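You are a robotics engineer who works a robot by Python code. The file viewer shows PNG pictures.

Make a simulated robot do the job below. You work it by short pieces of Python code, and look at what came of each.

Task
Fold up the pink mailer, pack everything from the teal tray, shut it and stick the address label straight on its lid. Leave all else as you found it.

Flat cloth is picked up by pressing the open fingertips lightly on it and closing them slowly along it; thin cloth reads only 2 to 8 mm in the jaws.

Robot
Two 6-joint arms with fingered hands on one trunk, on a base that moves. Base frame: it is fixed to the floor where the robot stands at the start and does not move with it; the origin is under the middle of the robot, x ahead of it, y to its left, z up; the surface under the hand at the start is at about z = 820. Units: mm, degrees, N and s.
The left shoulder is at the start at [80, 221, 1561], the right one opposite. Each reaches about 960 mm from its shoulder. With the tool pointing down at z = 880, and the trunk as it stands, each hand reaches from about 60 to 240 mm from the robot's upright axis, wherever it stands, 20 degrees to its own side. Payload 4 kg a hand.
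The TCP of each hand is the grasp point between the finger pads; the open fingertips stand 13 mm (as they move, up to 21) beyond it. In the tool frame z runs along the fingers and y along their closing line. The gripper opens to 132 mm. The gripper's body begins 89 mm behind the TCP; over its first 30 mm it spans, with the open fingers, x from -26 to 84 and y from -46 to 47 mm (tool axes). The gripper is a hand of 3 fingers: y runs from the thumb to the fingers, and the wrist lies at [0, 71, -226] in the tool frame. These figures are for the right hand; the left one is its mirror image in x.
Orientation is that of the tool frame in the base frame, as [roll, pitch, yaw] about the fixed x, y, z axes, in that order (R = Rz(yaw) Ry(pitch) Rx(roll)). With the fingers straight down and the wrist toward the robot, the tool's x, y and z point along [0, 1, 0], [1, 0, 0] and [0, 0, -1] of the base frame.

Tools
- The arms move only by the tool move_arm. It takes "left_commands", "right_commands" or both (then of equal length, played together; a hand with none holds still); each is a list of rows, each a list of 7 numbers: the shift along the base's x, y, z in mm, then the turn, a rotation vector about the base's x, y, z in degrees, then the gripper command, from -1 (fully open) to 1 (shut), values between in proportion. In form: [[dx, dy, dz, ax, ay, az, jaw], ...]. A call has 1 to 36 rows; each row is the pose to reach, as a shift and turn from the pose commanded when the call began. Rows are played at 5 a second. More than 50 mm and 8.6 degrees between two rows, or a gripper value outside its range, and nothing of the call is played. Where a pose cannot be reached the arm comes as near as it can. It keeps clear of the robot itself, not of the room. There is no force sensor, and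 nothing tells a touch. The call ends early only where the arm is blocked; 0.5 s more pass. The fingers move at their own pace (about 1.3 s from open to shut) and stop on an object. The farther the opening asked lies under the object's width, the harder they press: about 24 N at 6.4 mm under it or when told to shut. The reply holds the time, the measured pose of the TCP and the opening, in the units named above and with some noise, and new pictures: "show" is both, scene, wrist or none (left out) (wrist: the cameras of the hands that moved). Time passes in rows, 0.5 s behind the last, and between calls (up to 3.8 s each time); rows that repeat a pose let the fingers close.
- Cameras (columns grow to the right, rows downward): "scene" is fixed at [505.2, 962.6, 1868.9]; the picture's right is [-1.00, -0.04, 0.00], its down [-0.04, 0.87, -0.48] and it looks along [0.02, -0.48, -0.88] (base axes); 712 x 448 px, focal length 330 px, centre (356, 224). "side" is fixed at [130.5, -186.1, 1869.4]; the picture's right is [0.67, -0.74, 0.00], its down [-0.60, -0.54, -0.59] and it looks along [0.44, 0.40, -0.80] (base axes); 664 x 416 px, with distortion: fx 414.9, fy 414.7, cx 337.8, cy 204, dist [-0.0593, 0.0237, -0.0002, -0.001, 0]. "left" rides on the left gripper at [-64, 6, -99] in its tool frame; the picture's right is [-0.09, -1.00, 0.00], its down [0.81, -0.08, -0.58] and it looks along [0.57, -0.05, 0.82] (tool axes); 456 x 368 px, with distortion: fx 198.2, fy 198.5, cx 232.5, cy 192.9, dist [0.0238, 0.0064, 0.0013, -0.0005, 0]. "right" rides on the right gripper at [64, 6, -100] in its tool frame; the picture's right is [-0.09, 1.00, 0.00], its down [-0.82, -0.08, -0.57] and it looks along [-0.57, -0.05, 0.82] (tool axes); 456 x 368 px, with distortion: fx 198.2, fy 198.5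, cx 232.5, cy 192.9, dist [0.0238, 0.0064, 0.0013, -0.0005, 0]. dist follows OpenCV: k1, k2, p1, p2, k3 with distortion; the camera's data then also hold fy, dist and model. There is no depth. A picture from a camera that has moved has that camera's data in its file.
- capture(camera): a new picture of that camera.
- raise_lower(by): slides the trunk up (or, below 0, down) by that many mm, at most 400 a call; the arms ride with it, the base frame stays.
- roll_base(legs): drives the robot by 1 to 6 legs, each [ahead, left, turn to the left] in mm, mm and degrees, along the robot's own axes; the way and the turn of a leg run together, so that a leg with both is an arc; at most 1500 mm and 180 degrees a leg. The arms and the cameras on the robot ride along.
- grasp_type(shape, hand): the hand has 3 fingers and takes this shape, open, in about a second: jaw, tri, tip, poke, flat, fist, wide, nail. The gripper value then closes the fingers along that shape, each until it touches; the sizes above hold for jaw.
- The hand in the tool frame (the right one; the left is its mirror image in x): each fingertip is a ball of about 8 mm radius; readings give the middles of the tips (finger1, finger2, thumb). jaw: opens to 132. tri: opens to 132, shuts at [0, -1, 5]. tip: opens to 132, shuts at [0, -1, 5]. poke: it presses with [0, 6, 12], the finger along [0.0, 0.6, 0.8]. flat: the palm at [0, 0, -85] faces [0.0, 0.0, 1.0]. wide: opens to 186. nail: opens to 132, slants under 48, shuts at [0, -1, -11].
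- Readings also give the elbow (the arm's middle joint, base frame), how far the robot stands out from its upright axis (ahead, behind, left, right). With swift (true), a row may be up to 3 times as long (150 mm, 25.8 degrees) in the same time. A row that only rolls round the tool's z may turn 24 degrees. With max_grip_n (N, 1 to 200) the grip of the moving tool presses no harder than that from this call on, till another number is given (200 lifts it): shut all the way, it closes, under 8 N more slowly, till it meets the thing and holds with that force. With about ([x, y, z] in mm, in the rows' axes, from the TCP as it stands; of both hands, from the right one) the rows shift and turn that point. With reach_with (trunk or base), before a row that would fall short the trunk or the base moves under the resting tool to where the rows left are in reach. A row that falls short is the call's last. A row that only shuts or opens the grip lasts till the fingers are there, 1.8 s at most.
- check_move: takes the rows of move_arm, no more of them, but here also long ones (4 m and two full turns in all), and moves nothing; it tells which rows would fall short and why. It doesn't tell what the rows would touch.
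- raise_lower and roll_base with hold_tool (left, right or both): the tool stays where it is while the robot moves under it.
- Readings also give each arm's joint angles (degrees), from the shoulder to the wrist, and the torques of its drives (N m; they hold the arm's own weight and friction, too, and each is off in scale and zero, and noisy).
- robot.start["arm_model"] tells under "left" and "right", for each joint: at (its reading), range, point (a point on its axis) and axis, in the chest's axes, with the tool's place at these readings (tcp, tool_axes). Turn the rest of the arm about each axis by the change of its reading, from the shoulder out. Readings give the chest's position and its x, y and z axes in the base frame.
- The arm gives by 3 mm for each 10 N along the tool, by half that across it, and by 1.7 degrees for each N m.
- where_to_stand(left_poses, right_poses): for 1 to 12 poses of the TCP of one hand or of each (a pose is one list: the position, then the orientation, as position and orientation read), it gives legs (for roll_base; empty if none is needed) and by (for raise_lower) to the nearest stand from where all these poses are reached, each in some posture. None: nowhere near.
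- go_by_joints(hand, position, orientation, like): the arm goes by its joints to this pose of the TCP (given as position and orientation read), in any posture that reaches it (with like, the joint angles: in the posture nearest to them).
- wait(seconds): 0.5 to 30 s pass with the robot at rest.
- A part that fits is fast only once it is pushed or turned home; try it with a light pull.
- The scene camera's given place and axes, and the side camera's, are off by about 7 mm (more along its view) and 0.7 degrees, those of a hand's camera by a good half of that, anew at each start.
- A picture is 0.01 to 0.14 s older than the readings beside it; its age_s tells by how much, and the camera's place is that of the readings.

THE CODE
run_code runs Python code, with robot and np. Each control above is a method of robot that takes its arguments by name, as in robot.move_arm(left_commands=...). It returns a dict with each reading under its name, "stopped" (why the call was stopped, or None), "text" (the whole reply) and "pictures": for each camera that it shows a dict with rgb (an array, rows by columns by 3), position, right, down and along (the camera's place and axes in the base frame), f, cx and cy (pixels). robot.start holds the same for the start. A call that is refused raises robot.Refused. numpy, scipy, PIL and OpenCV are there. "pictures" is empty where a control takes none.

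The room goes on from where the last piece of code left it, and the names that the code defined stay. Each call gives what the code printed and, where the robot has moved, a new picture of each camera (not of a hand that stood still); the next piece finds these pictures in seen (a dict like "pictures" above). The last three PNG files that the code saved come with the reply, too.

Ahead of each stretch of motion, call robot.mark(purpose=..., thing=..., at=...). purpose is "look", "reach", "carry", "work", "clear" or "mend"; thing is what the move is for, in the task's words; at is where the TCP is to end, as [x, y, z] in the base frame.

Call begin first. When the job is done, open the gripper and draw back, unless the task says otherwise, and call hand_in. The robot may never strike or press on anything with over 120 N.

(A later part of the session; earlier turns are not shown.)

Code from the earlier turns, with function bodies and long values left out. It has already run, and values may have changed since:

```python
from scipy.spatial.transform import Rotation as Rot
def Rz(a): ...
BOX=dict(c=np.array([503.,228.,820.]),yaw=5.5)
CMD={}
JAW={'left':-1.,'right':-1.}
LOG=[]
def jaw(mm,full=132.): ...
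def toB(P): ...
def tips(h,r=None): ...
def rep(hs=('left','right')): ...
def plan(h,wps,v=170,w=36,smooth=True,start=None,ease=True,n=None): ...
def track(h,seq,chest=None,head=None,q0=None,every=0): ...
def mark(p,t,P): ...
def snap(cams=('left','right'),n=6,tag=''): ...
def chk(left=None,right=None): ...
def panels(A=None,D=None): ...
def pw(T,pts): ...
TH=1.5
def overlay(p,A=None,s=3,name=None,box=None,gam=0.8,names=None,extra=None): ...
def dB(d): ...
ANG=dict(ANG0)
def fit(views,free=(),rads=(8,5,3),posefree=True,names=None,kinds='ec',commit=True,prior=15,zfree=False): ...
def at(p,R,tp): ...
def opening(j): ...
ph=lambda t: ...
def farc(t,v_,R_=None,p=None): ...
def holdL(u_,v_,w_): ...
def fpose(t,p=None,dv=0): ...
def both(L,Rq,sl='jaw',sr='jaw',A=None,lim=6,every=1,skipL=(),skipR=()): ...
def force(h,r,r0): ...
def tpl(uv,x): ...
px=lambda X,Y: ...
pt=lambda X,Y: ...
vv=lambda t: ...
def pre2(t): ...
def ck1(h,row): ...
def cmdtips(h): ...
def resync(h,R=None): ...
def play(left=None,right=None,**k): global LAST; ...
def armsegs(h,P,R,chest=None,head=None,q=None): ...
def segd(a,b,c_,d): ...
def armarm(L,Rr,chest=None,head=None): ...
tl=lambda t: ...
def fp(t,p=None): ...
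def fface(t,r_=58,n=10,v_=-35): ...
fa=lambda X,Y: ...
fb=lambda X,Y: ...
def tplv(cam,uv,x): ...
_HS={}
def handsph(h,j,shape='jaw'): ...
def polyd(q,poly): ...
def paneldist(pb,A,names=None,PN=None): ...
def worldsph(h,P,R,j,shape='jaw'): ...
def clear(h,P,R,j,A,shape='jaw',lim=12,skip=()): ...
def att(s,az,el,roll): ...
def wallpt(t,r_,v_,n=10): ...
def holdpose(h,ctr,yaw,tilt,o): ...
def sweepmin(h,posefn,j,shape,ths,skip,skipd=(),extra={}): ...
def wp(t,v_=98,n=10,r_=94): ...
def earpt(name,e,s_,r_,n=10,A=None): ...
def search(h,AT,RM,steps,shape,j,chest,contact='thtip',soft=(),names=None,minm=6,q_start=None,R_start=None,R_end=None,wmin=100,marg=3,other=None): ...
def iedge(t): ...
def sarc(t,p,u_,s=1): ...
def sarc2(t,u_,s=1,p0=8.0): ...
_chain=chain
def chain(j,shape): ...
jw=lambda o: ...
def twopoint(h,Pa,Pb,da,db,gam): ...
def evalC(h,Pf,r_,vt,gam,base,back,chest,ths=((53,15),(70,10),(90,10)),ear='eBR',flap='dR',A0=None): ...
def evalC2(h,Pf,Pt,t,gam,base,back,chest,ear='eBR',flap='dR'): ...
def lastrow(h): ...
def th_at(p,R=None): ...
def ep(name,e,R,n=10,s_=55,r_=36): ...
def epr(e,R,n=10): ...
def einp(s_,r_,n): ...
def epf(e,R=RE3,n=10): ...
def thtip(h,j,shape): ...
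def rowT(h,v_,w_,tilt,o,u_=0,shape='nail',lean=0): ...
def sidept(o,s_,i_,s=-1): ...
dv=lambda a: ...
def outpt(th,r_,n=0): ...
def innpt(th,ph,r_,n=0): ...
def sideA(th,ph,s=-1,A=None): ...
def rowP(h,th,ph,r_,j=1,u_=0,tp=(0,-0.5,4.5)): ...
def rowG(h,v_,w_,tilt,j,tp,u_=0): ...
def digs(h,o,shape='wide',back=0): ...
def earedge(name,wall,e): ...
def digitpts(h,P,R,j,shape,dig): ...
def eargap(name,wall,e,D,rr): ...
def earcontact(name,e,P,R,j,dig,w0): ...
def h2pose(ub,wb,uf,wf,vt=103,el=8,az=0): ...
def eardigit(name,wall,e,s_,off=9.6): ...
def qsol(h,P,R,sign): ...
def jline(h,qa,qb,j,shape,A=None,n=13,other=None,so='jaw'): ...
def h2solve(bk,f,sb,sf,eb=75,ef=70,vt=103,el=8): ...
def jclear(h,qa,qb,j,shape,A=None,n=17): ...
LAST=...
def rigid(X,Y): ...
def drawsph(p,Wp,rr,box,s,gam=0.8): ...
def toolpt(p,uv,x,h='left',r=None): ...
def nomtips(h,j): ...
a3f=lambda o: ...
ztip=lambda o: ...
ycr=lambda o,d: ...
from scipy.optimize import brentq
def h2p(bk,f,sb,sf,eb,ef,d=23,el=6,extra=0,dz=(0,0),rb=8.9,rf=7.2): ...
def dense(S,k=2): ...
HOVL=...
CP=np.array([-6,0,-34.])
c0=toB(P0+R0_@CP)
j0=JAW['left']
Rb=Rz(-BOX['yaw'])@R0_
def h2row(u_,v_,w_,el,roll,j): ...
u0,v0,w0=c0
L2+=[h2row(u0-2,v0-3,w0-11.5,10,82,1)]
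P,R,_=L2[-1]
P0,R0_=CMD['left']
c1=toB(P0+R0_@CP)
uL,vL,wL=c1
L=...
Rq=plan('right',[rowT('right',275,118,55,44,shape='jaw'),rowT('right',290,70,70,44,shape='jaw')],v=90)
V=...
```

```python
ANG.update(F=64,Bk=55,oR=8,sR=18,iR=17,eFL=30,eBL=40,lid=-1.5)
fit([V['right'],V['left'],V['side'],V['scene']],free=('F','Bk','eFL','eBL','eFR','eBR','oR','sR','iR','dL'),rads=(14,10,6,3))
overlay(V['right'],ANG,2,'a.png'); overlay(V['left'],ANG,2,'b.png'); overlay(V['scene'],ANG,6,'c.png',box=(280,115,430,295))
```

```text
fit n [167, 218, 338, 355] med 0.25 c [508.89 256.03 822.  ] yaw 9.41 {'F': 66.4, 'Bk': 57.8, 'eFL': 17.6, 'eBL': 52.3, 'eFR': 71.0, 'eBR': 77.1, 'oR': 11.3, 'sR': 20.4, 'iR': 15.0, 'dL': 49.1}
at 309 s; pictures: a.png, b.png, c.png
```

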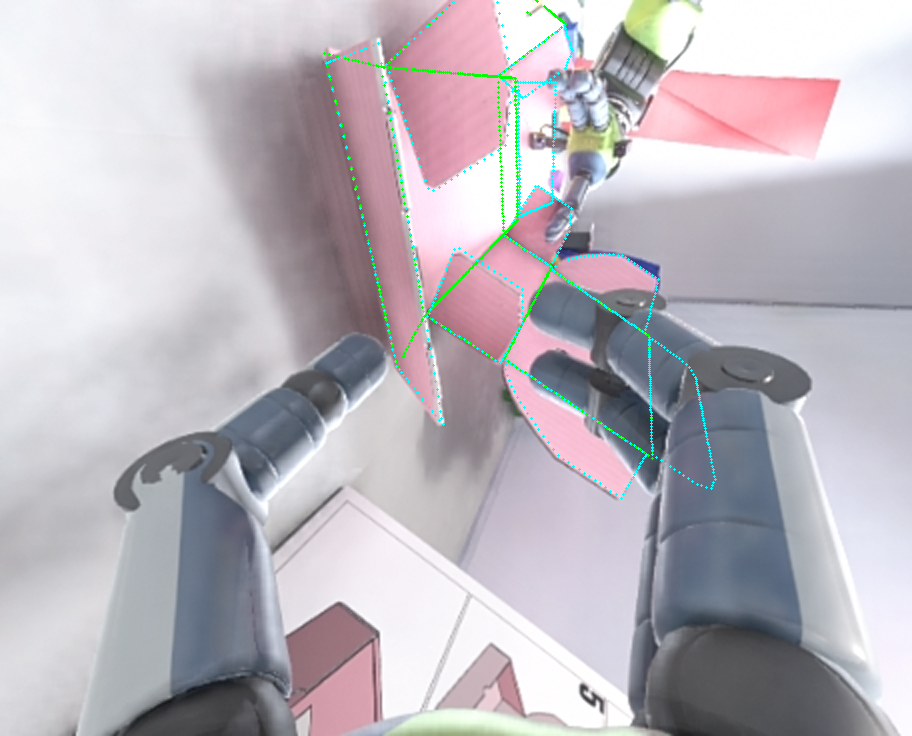

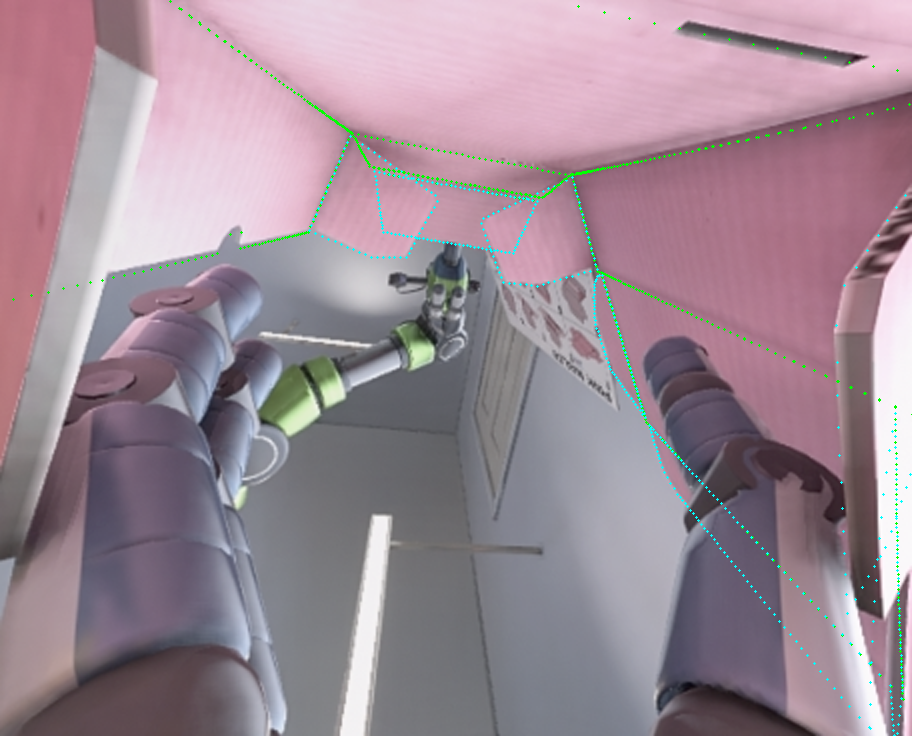

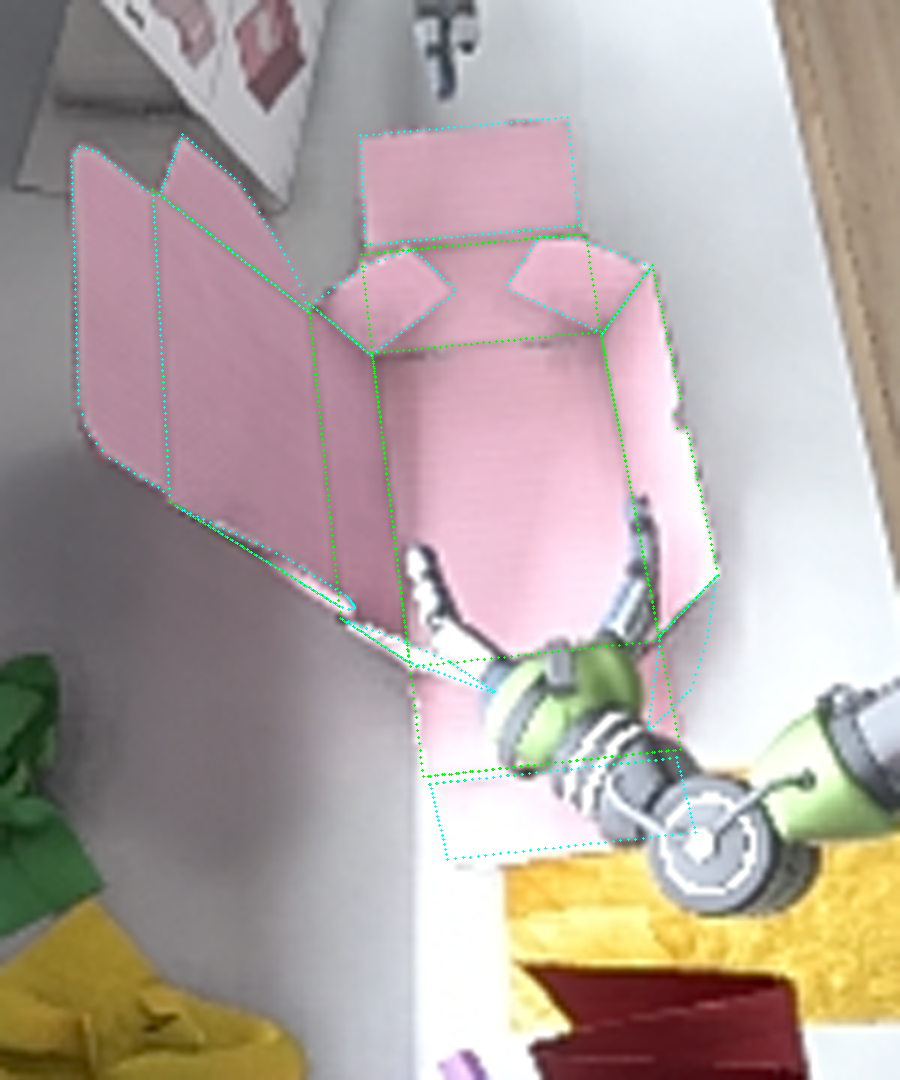

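```python
ANG.update(eFL=68,eBL=72,Bk=54,sL=12,iL=12,sR=18,iR=17)
def _wch(j):
    o=np.interp(j,[-1,-0.903,-0.29,1],[188,177,113,0]); 
    if o<=113: return _chain(jaw(o),'jaw')
    t=(o-113)/75; F=np.array([[33,-92],[56,-50],[61.5,-17],[65,6.]])*(1-t)+np.array([[33,-92],[64,-57],[86,-31],[102.5,-12.5]])*t
    return F,F*[-1,1]
def chain(j,shape): return _wch(j) if shape=='wide' else _chain(j,shape)
_HS.clear()
def lhold(u_,v_,w_,el,j,roll=None):
    F,T=chain(j,'wide'); th=np.array([0,*T[-1]]); fi=np.array([-12,*F[-1]])
    if roll is None: roll=brentq(lambda ro:(att(1,0,el,ro)@(th-fi))[2],50,130)
    return (*at([u_,v_,w_],att(1,0,el,roll),(th+fi)/2),j)
jh=jw(84)
print(np.round([toB(t) for t in cmdtips('left')]))
W=[lhold(0,78,76,24,jw(120)),lhold(0,55,62,44,jw(96)),lhold(0,36,30,60,jh),(*lhold(0,32,12,64,jh),60),(*lhold(0,32,2.5,64,jh),30)]
L=plan('left',W,v=120,w=36)
Rq=plan('right',[rowT('right',292,30,62,44,shape='jaw'),rowT('right',288,12,60,44,shape='jaw')],v=70)
both(L,Rq,'wide','jaw',lim=8); track('left',L,every=3); q=track('right',Rq)
WED=[rowT('right',v_,w_,t_,44,shape='jaw') for v_,w_,t_ in ((255,10.8,60),(225,10.8,62),(204,10.8,65),(190,12,67),(178,23,74),(170,37.5,78),(159,49,80),(145,57,80),(135,59.5,80),(130.5,60,80))]
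for r,th in zip(WED,(11,11,11,16,30,45,60,75,85,89)):
    f=toB(r[0]+r[1]@[0,30.3,5]); hp=outpt(th,74.5)+6*dv(th+40); d=np.array([-f[1],f[2]])-hp; rr_=np.linalg.norm(d); ph=np.degrees(np.arctan2(d[1],d[0])+np.arcsin(10/rr_))
    print(th,np.round(f),'r',round(rr_),'phi',round(ph),clear('right',*r,sideA(th,max(ph,th+35),A={**ANG,'eFR':max(70,th),'eBR':max(75,th)}),'jaw',8,skip=('iR',)),armarm(L[-1],r),np.round(innpt(th,max(ph,th+35),72)))
track('right',WED,q0=q,every=3)
```

```text
[[-68.  85.  64.]
 [-64.  82.  88.]
 [ 68.  87.  67.]]
hand-hand min (256, 'f2tip', 'f1tip') row 8 of 12
  left 0 th1/eBL:-9 f11/eFL:-9 th0/eBL:-1 f10/eFL:-1
  left 1 th1/eBL:-1 f11/eFL:1 th0/eBL:2 f10/eFL:5
  left 8 cam/eFL:7
  left 9 f1tip/base:1 thtip/base:1 f1tip/table:2 thtip/table:2 th2/base:5 cam/eFL:6 f12/base:6 th2/table:7 f12/table:7
  left 10 f1tip/base:-5 thtip/base:-5 f1tip/table:-4 thtip/table:-4 th2/base:-1 f12/base:-0 th2/table:1 f12/table:1 cam/eFL:3 f2tip/base:5 f2tip/table:7
  left 11 f1tip/base:-7 thtip/base:-7 f1tip/table:-6 thtip/table:-6 th2/base:-2 f12/base:-2 th2/table:-1 f12/table:-1 cam/eFL:3 f2tip/base:3 f2tip/table:5
  right 4 f1tip/iR:1 f2tip/iR:1 f12/iR:5 f22/iR:5
  right 5 f1tip/iR:1 f2tip/iR:1 f12/iR:3 f22/iR:3 thtip/table:4 th2/table:5
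left 0 [ 17.  -0.  58. -87.  59. -35.] m 45
left 3 [   8.   -8.   81. -114.   45.  -14.] m 50
left 6 [  -8.   -9.   87. -154.   34.   17.] m 10
left 9 [ -17.   -6.   82. -179.   33.   38.] m -15
left 11 [ -17.   -5.   80. -179.   31.   38.] m -15
left 12 rows, margin -15.3 max step 15.5 end [ -17.   -5.   80. -179.   31.   38.]
right 6 rows, margin 26.5 max step 2.4 end [  26.   19.   49.   18.  -79. -125.]
11 [   0. -223.   63.] r 51 phi 70 thtip/table:3 th2/table:4 th1/table:7 415 [223.  87.]
11 [   0. -195.   64.] r 44 phi 105 thtip/table:3 th2/table:3 th1/table:6 388 [177.  90.]
11 [   0. -177.   66.] r 50 phi 125 thtip/sR:2 thtip/oR:2 thtip/table:3 th2/table:3 th1/table:4 th2/sR:7 th2/oR:7 372 [154.  80.]
16 [   0. -165.   68.] r 51 phi 137 thtip/oR:-1 th2/oR:0 th2/sR:1 thtip/sR:1 thtip/table:4 th2/table:4 th1/table:5 360 [140.  77.]
30 [   0. -160.   82.] r 46 phi 138 thtip/oR:0 th2/oR:3 th2/sR:7 357 [132.  93.]
45 [  -0. -156.   97.] r 41 phi 129 thtip/oR:-0 th2/oR:4 352 [128. 116.]
60 [  -0. -147.  109.] r 38 phi 118 thtip/oR:0 th2/oR:5 343 [123. 135.]
75 [   0. -133.  117.] r 38 phi 110 thtip/oR:-0 th2/oR:5 329 [114. 147.]
85 [   0. -123.  120.] r 39 phi 104 thtip/oR:-0 th2/oR:5 319 [ 89. 144.]
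89 [  -0. -119.  120.] r 40 phi 103 thtip/oR:-1 th2/oR:5 314 [ 79. 141.]
right 0 [  22.   16.   53.   18.  -79. -121.] m 36
right 3 [  17.   15.   52.   26.  -78. -119.] m 37
right 6 [  18.   16.   49.   37.  -83. -122.] m 32
right 9 [  14.   13.   56.   38.  -84. -118.] m 31
right 10 rows, margin 30.6 max step 6.2 end [  14.   13.   56.   38.  -84. -118.]
at 309 s; pictures: scene, side
```

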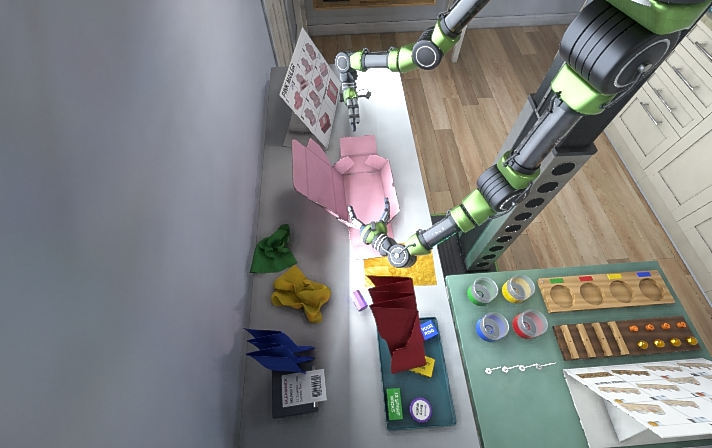

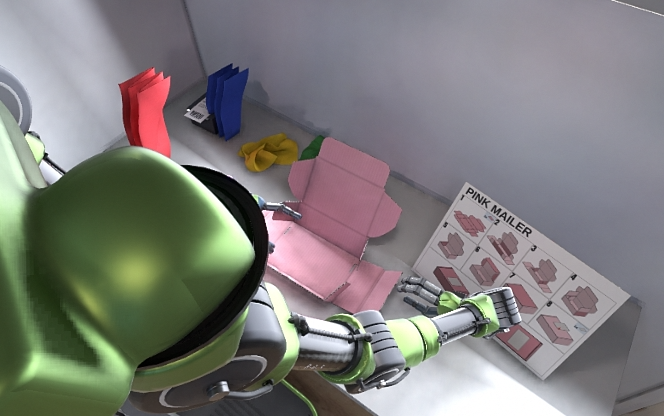

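```python
W=[lhold(0,72,72,22,jw(120)),lhold(0,45,55,36,jw(96)),lhold(0,22,26,45,jh),(*lhold(0,18,12,46,jh),60),(*lhold(0,18,3,46,jh),30)]
L=plan('left',W,v=120,w=36)
Rq=plan('right',[rowT('right',296,30,62,44,shape='jaw'),rowT('right',294,12,60,44,shape='jaw')],v=70)
both(L,Rq,'wide','jaw',lim=8,skipL=('base','table')); track('left',L,every=3)
if chk(L,Rq):
    mark('mend','pink mailer: base',L[-1][0]); play(L,Rq); rep(); HOVR=LAST
    V=snap(('right','left','side','scene'),3)
    fit([V['right'],V['left'],V['side'],V['scene']],free=('F','Bk','eFL','eBL','eFR','eBR','oR','sR','iR','dL'),rads=(10,6,3))
    overlay(V['right'],ANG,2,'a.png'); overlay(V['scene'],ANG,6,'c.png',box=(280,115,430,295))
```

```text
hand-hand min (251, 'f2tip', 'f1tip') row 6 of 9
  left 0 th1/eBL:-11 f11/eFL:-10 th0/eBL:-4 f10/eFL:-3
  left 1 th0/eBL:-0 th1/eBL:2 f10/eFL:2 f11/eFL:3
  left 4 cam/eFL:-0
  left 5 cam/eFL:-6
  left 6 cam/eFL:-8
  left 7 cam/eFL:-10
  right 4 f1tip/iR:7 f2tip/iR:7
  right 5 thtip/table:4 th2/table:5 f1tip/iR:6 f2tip/iR:6
left 0 [ 17.  -0.  59. -87.  59. -34.] m 46
left 3 [   3.   -7.   79. -115.   39.  -12.] m 49
left 6 [  -9.   -5.   75. -135.   27.    4.] m 29
left 8 [  -9.   -5.   73. -133.   26.    1.] m 31
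left 9 rows, margin 28.9 max step 10.6 end [  -9.   -5.   73. -133.   26.    1.]
check: ok
t 311.3 stopped None chest [46.2, 199.7, 1541.1]
left tcpB [ 1.6 17.6 18. ] err [1.3 0.8 7.6] [-0.1 -0.8  0.4] open 78.6 wide
   tips tool [[-12.4, 48.3, 4.9], [11.5, 48.6, 5.1], [0.1, -46.4, 3.8]] 
   tips box [[-47.8, 18.0, 9.8], [-45.0, 0.9, 26.2], [47.7, 19.7, 11.6]]
   q [-9.0, -5.5, 0.0, 74.5, -133.1, 25.7, 1.7] tau [-0.65, 1.45, -1.38, 0.6, -1.62, -0.4, -0.91]
right tcpB [  -0.2 -281.5   40.5] err [-0.2  0.5 -0.3] [-0.1 -0.1 -0.1] open 43.2 jaw
   tips tool [[11.6, 30.7, 5.0], [-11.7, 29.8, 5.2], [0.6, -30.7, 3.6]] 
   tips box [[-11.8, -261.7, 64.5], [11.5, -262.1, 63.7], [-0.8, -293.8, 12.1]]
   q [27.0, 19.8, 0.0, 47.8, 17.5, -78.6, -125.8] tau [-0.67, 16.37, 0.7, 5.94, 0.28, -0.44, 0.04]
fit n [119, 161, 335, 388] med 0.20 c [508.76 256.7  822.  ] yaw 9.63 {'F': 66.2, 'Bk': 57.5, 'eFL': 89.8, 'eBL': 56.5, 'eFR': 69.8, 'eBR': 78.2, 'oR': 11.4, 'sR': 15.6, 'iR': 21.3, 'dL': 48.2}
at 311 s; pictures: scene, right, left, side, a.png, c.png
```

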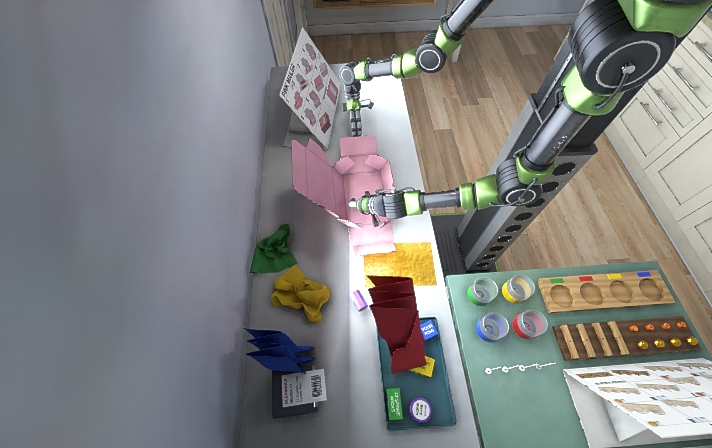

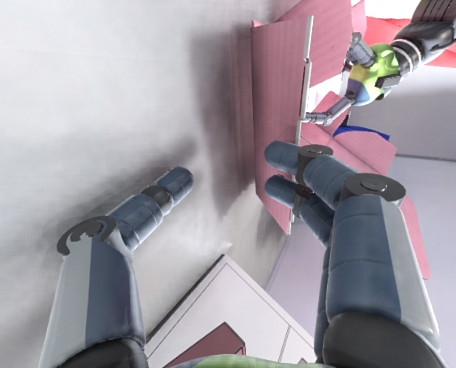

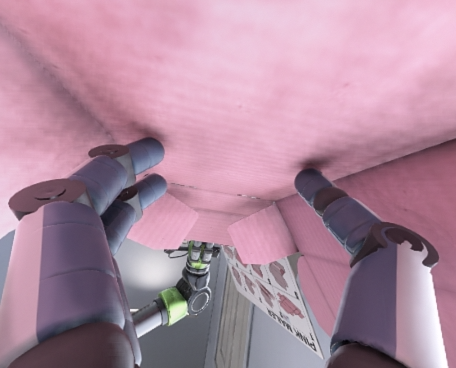

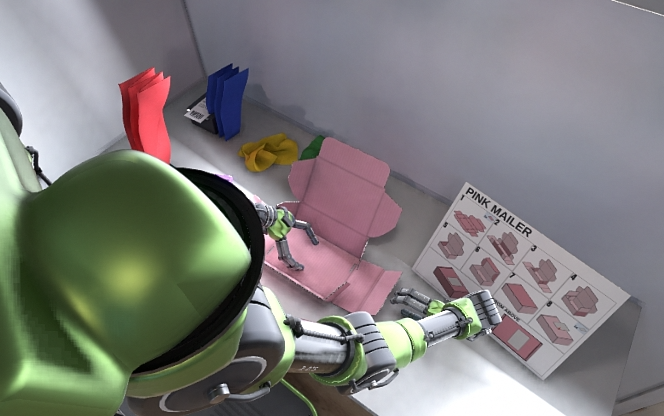

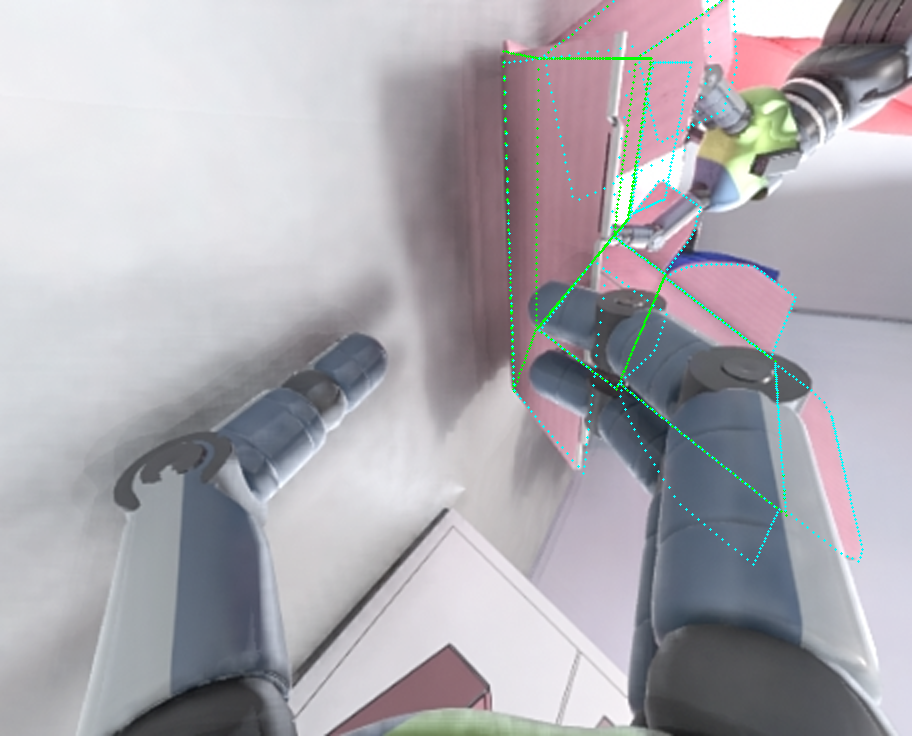

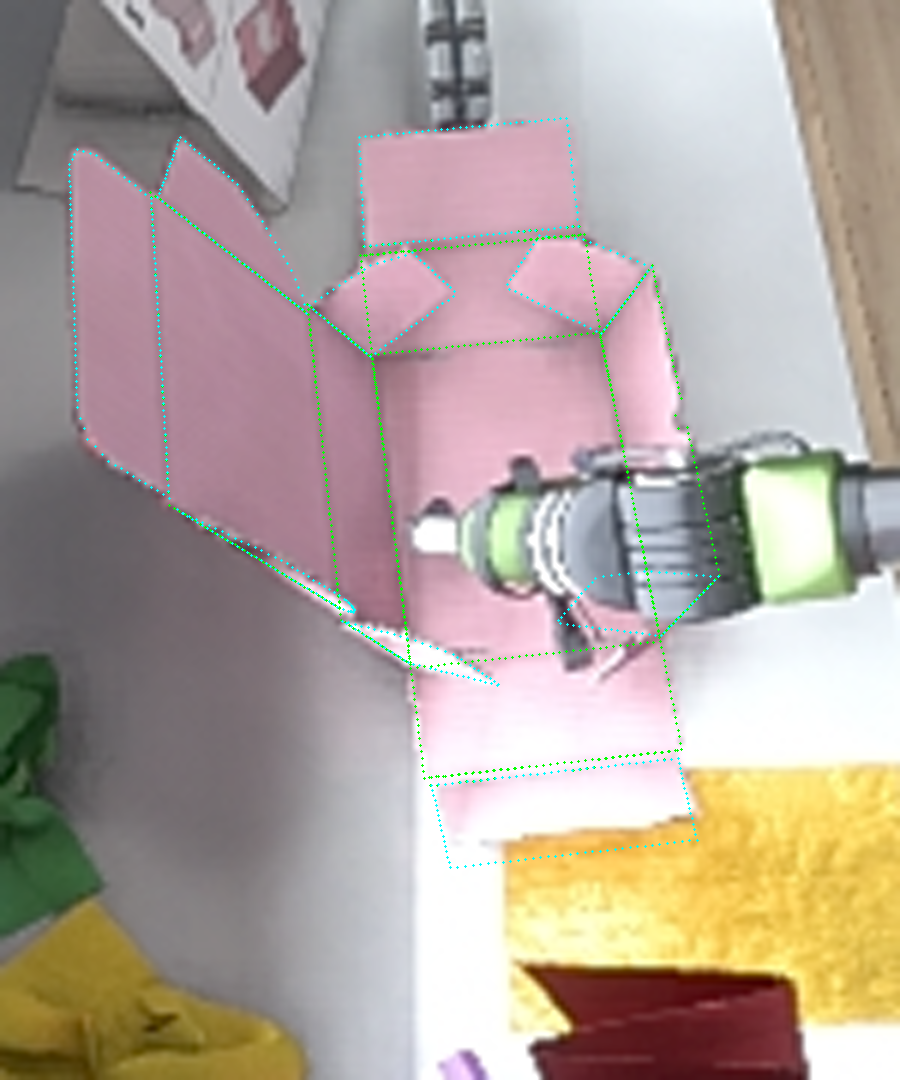

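```python
ANG.update(eFL=53,eBL=56,sL=18,iL=18)
W=[rowT('right',v_,w_,t_,44,shape='jaw') for v_,w_,t_ in ((262,10.8,60),(228,10.8,62),(205,10.8,65),(196,13,68),(188,19,74),(181,26,77))]
Rq=plan('right',W,v=70)
if chk(right=Rq):
    mark('work','pink mailer: right side wall',Rq[-1][0]); play(right=Rq); rep(('right',))
    V=snap(('right','left'),3)
    overlay(V['right'],sideA(30,128),2,'a.png'); overlay(V['left'],sideA(30,128),2,'b.png')
```

```text
check: ok
t 313.9 stopped None chest [46.5, 200.0, 1540.9]
right tcpB [  -0.9 -178.6   58.4] err [-0.9 -0.6  1.3] [-0.1 -0.  -0. ] open 44.6 jaw
   tips tool [[11.6, 30.7, 5.0], [-11.7, 29.8, 5.2], [0.6, -30.7, 3.6]] 
   tips box [[-12.5, -166.7, 87.2], [10.8, -166.7, 86.2], [-1.5, -182.0, 27.7]]
   q [20.1, 18.7, 0.0, 42.4, 33.9, -79.9, -125.7] tau [-0.61, 14.92, 0.34, 5.3, 0.68, -0.7, 0.06]
at 314 s; pictures: scene, right, left, side, a.png, b.png
```

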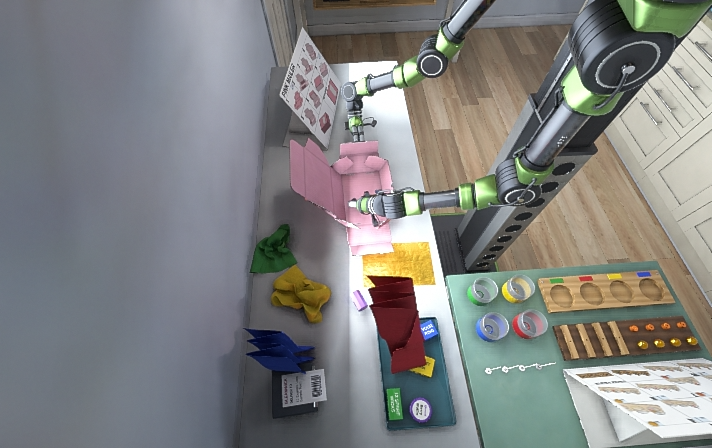

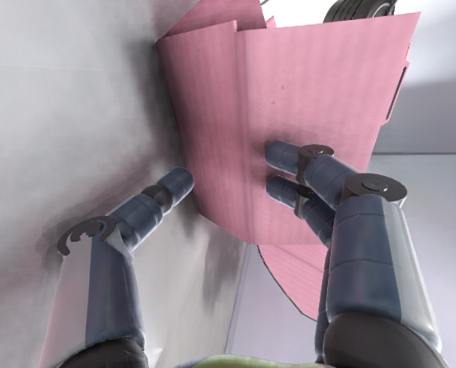

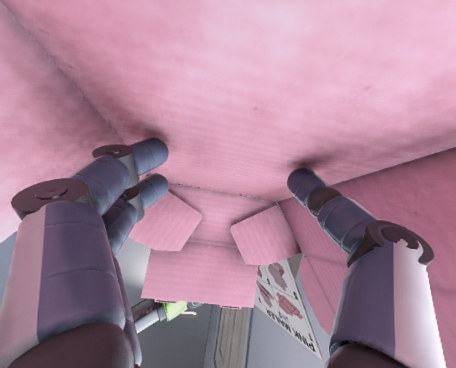

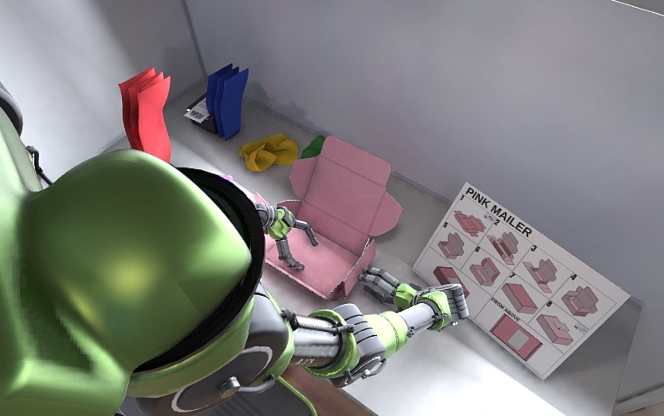

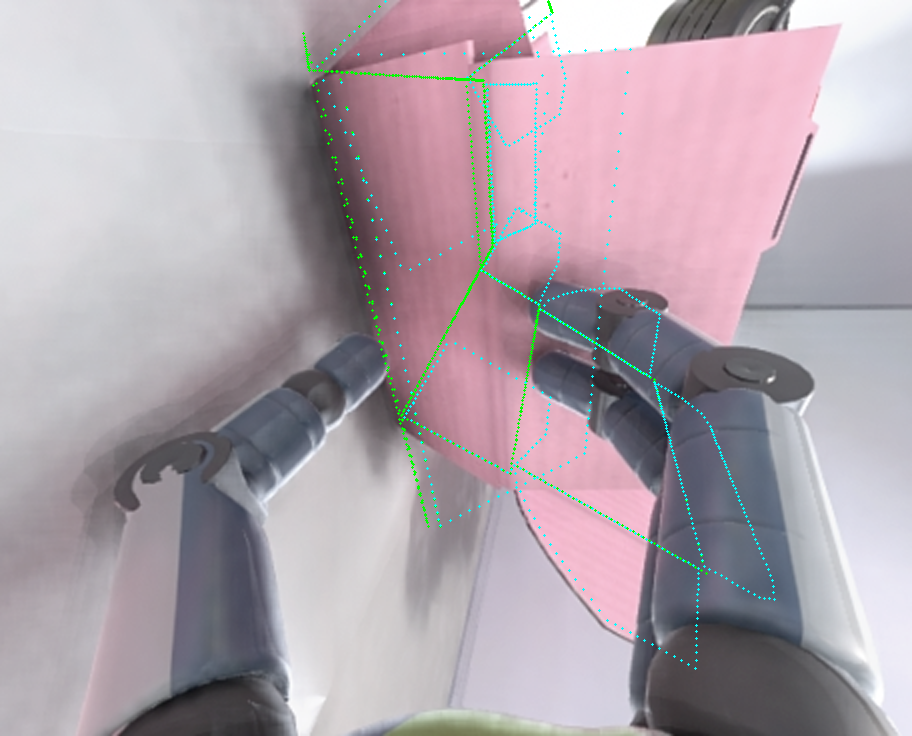

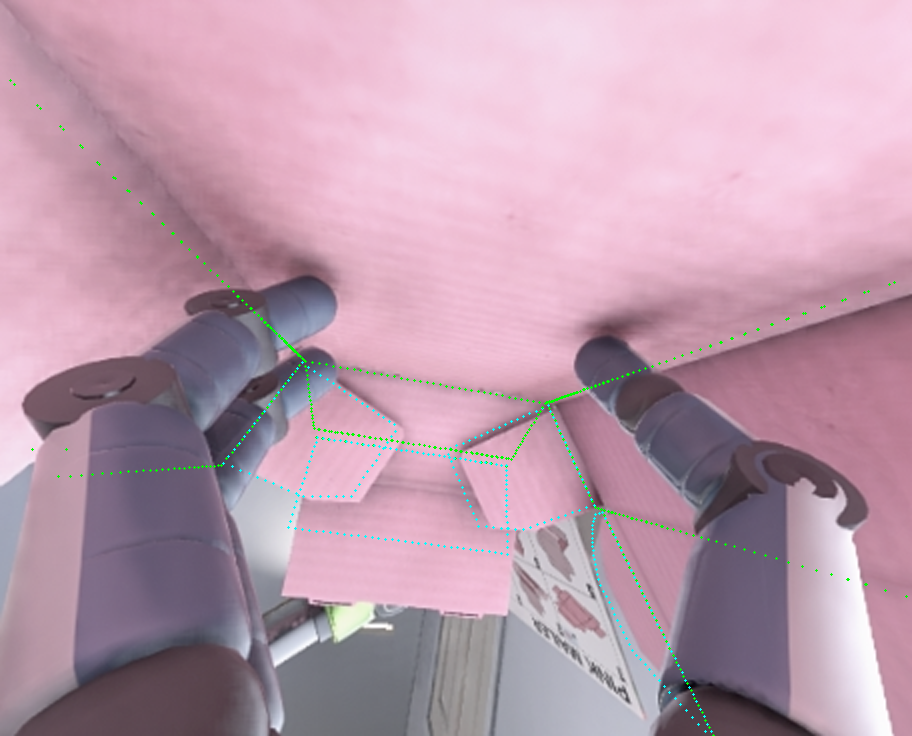

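```python
V.update(snap(('side','scene'),3))
ANG.update(sideA(55,100)); ANG.update(Bk=55)
fit([V['right'],V['left'],V['side'],V['scene']],free=('F','Bk','eFR','eBR','oR','sR','iR','dL','eBL','eFL','sL','iL'),rads=(14,10,6,3))
overlay(V['right'],ANG,2,'a.png'); overlay(V['left'],ANG,2,'b.png'); overlay(V['scene'],ANG,6,'c.png',box=(280,115,430,295))
```

```text
fit n [32, 165, 344, 376] med 0.26 c [514.74 259.47 822.  ] yaw 9.00 {'F': 65.6, 'Bk': 57.4, 'eFR': 75.3, 'eBR': 75.8, 'oR': 57.5, 'sR': 26.1, 'iR': 13.5, 'dL': 51.0, 'eBL': 57.0, 'eFL': 47.0, 'sL': 19.6, 'iL': 20.2}
at 314 s; pictures: a.png, b.png, c.png
```

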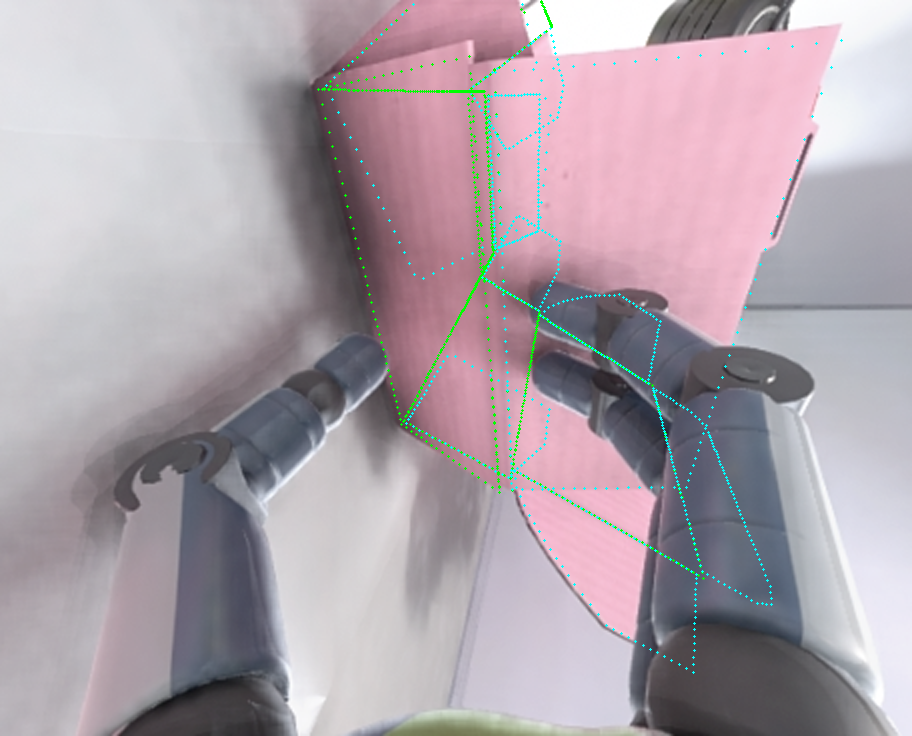

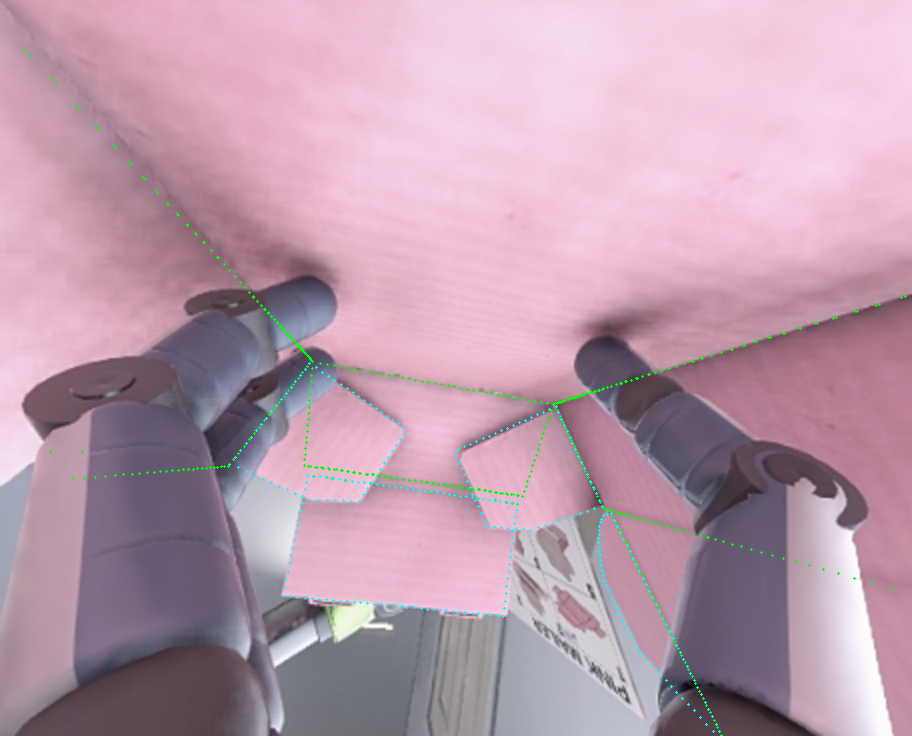

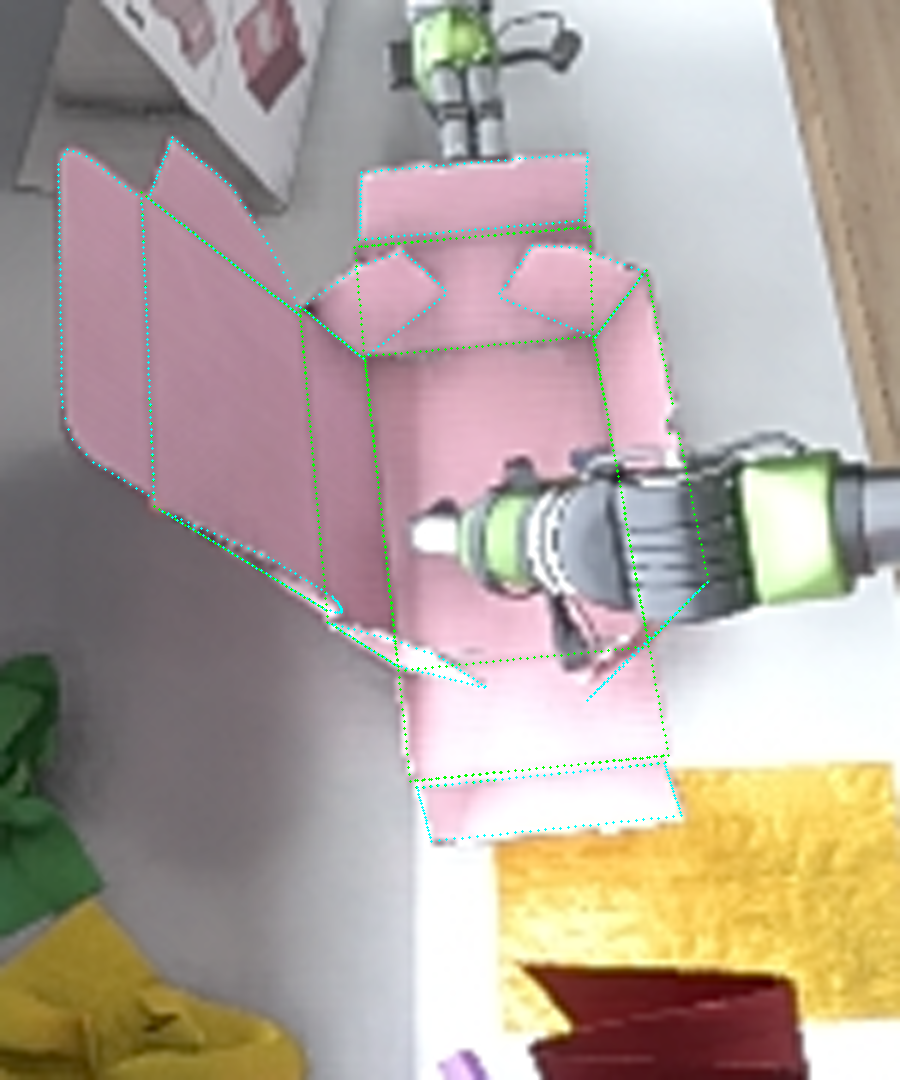

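```python
for r in LOG[-2:]:
    print(r['t'],r['left_position'],r['left_opening'],r['left_fingertips'],np.round(tips('left',r),1).tolist(),r['left_joint torques'])
print(np.round(cmdtips('left'),1), CMD['left'][0])
print(force('left',LOG[-1],LOG[-2]))
```

```text
311.3 [507.6, 273.7, 840.0] 78.6 [[-12.4, 48.3, 4.9], [11.5, 48.6, 5.1], [0.1, -46.4, 3.8]] [[458.8, 266.0, 831.8], [464.3, 249.6, 848.2], [552.7, 283.3, 833.6]] [-0.65, 1.45, -1.38, 0.6, -1.62, -0.4, -0.91]
313.9 [507.5, 272.0, 840.3] 72.1 [[-11.8, 46.5, 5.4], [12.2, 47.4, 5.6], [-0.1, -40.9, 4.2]] [[460.6, 264.0, 832.3], [465.7, 247.4, 848.9], [547.3, 279.9, 833.7]] [-0.8, 0.84, -1.4, 0.25, -1.84, -0.08, -1.02]
[[460. 266. 825.]
 [464. 248. 841.]
 [546. 281. 826.]] [506.45 272.66 832.41]
[-0.9  0.2 -0.2]
at 314 s; pictures: scene, side
```

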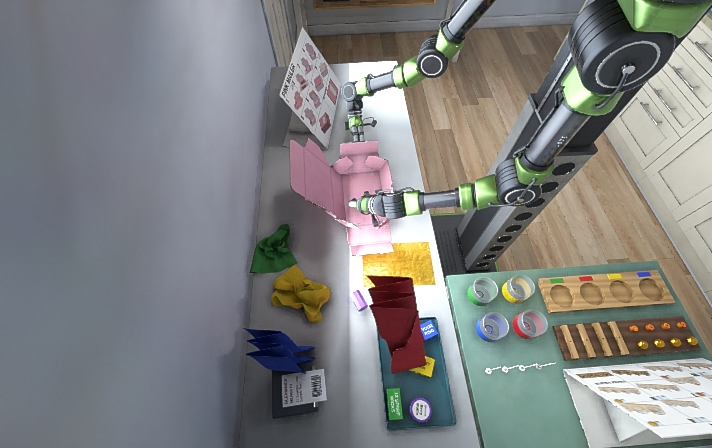

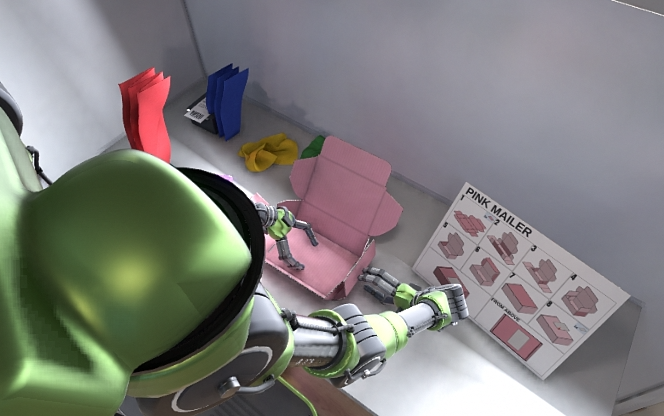

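```python
W=[rowT('right',v_,w_,t_,44,shape='jaw') for v_,w_,t_ in ((162,38,76),(143,47,74),(131.5,50,72))]
Rq=plan('right',W,v=70)
if chk(right=Rq):
    mark('work','pink mailer: right side wall',Rq[-1][0]); play(right=Rq); rep(); print(force('right',LAST,LOG[-2])); AT90=LAST
    V=snap(('right','left','side','scene'),3)
    ANG.update(sideA(89,124)); ANG.update(eFR=89,eBR=89)
    fit([V['right'],V['left'],V['side'],V['scene']],free=('F','Bk','eFR','eBR','oR','sR','iR'),rads=(10,6,3))
    overlay(V['right'],ANG,2,'a.png'); overlay(V['left'],ANG,2,'b.png')
```

```text
check: ok
t 315.6 stopped None chest [46.6, 199.9, 1540.9]
left tcpB [-5.2 13.5 18.3] err [ 0.9 -0.8  7.9] [-0.3 -0.5  0.3] open 72.2 wide
   tips tool [[-11.8, 46.5, 5.4], [12.2, 47.4, 5.6], [-0.8, -41.5, 3.9]] 
   tips box [[-52.8, 13.0, 10.3], [-50.4, -4.2, 26.9], [35.9, 15.9, 11.4]]
   q [-8.9, -5.3, 0.0, 74.3, -133.4, 26.0, 2.2] tau [-0.63, 0.59, -1.55, 0.43, -1.77, -0.2, -1.01]
right tcpB [  -0.6 -125.8   81. ] err [-0.6 -0.1  0.3] [-0.4 -0.1 -0.1] open 45.0 jaw
   tips tool [[11.6, 30.7, 5.0], [-11.7, 29.8, 5.2], [-0.5, -31.1, 4.6]] 
   tips box [[-12.2, -111.4, 108.6], [11.1, -111.5, 107.6], [-0.1, -131.3, 50.0]]
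   q [11.7, 10.0, 0.0, 62.8, 30.7, -82.9, -111.5] tau [-1.7, 11.29, 0.42, 6.51, 0.66, -0.81, 0.06]
[-2.   2.5 -1.2]
fit n [50, 158, 288, 354] med 0.30 c [514.44 259.69 822.  ] yaw 8.98 {'F': 66.0, 'Bk': 56.2, 'eFR': 87.0, 'eBR': 91.1, 'oR': 84.2, 'sR': 77.7, 'iR': -37.3}
at 316 s; pictures: scene, right, side, a.png, b.png
```

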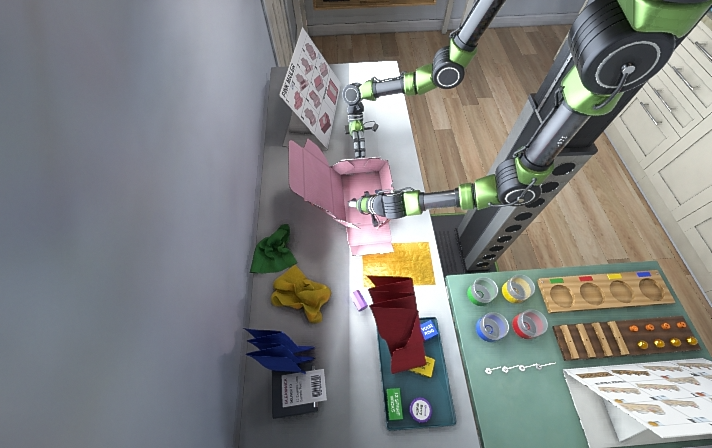

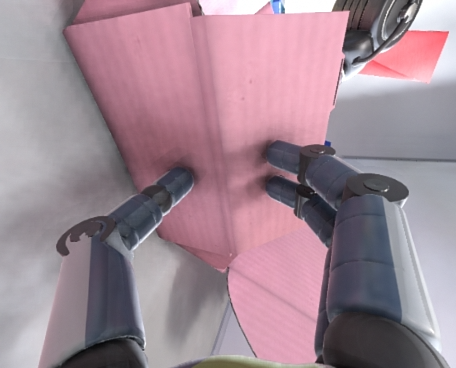

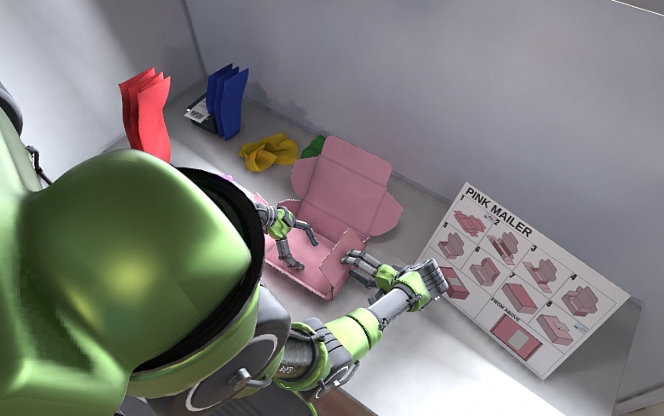

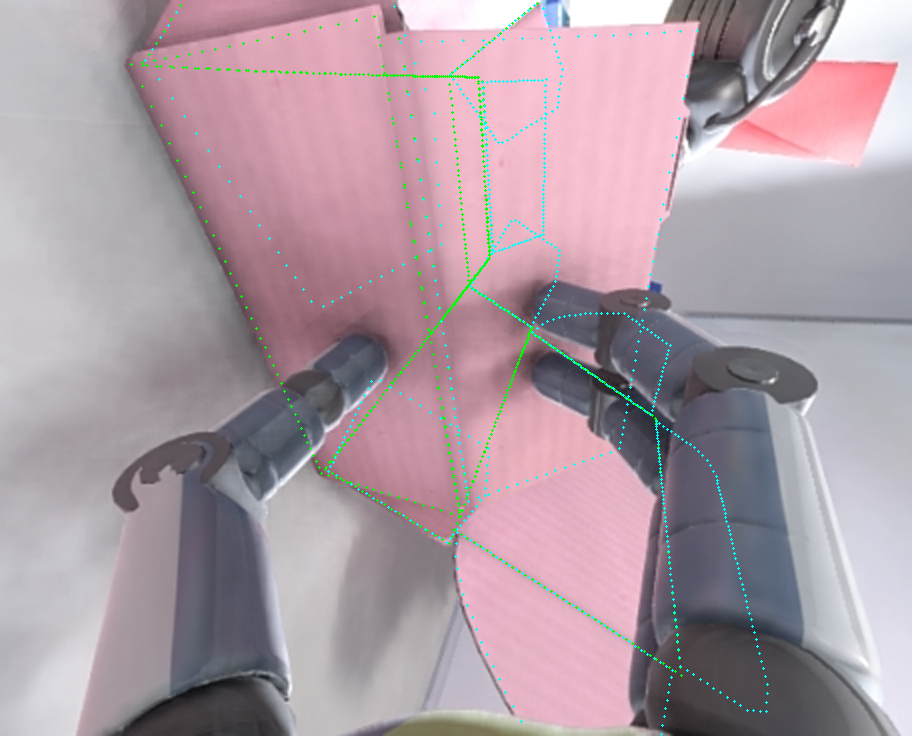

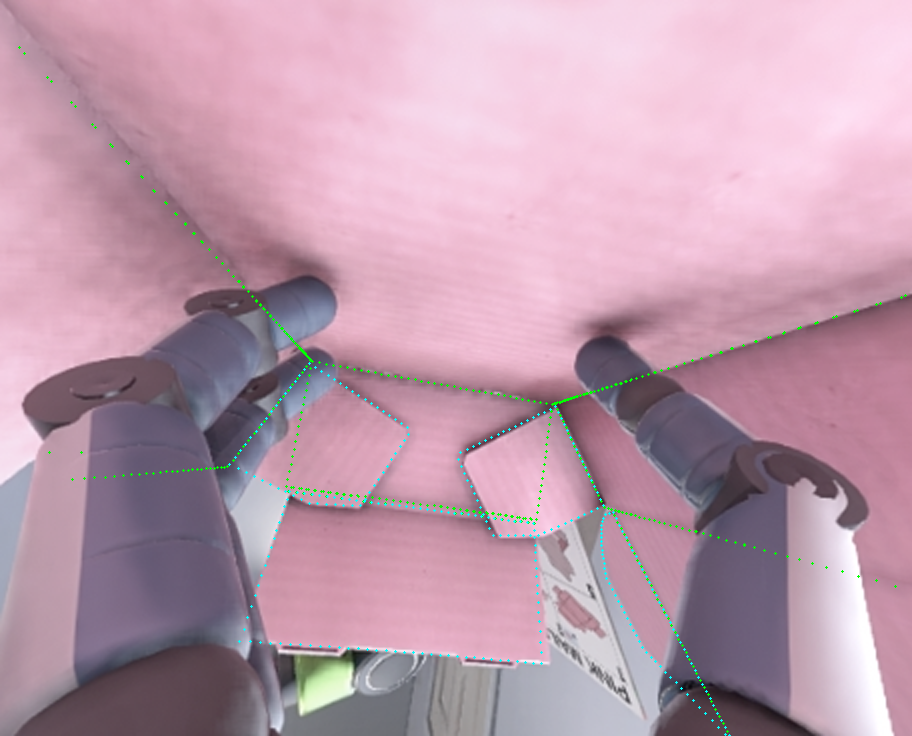

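```python
ANG.update(sideA(87,124))
W=[rowT('right',v_,w_,t_,44,shape='jaw') for v_,w_,t_ in ((160,46,74),(195,38,76),(232,32,77))]
Rq=plan('right',W,v=90)
P0,R0_=CMD['left']; n=len(Rq)
L=[(P0+dB([0,-20*np.clip((i-1)/(n-2),0,1),0]),R0_,JAW['left']) for i in range(n)]
both(None,Rq[-1:],'wide','jaw',A=sideA(45,80),lim=20,skipL=('base','table','eFL'))
if chk(L,Rq):
    mark('work','pink mailer',L[-1][0]); play(L,Rq); rep(); print(force('left',LAST,AT90))
    V=snap(('right','left','side','scene'),3)
    ANG.update(sideA(45,82)); ANG.update(eFR=72,eBR=76)
    overlay(V['left'],ANG,2,'b.png'); overlay(V['scene'],ANG,6,'c.png',box=(280,115,430,295))
```

```text
hand-hand min (213, 'f2tip', 'f1tip') row 0 of 1
  left 0 f12/F:13 f1tip/F:14 f11/F:15
  right 0 th1/table:16
check: ok
t 318.2 stopped None chest [45.6, 201.0, 1541.6]
left tcpB [-4.2 -1.5 17.8] err [1.6 4.4 7.4] [-0.1 -0.8  0.6] open 80.3 wide
   tips tool [[-11.6, 50.4, 4.6], [12.2, 47.4, 5.6], [0.2, -48.7, 4.1]] 
   tips box [[-55.6, -2.3, 10.5], [-49.4, -19.5, 26.1], [44.1, 1.0, 11.1]]
   q [-12.4, -4.8, 0.0, 73.9, -137.5, 23.2, 7.8] tau [-3.05, 1.26, -1.32, 0.94, -0.76, 0.71, -0.51]
right tcpB [   1.2 -231.    63.3] err [ 1.2 -2.1  0.2] [-0.3 -0.  -0.2] open 44.0 jaw
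   tips tool [[11.6, 30.7, 5.0], [-11.7, 29.8, 5.2], [-0.1, -31.5, 4.0]] 
   tips box [[-10.3, -219.0, 92.0], [13.0, -219.1, 91.1], [1.3, -234.4, 31.7]]
   q [25.6, 24.3, 0.0, 34.5, 32.2, -80.2, -130.4] tau [0.11, 16.6, 0.29, 5.88, 0.41, -0.5, 0.04]
[-2.5 -5.6  2.5]
at 318 s; pictures: scene, right, left, side, b.png, c.png
```

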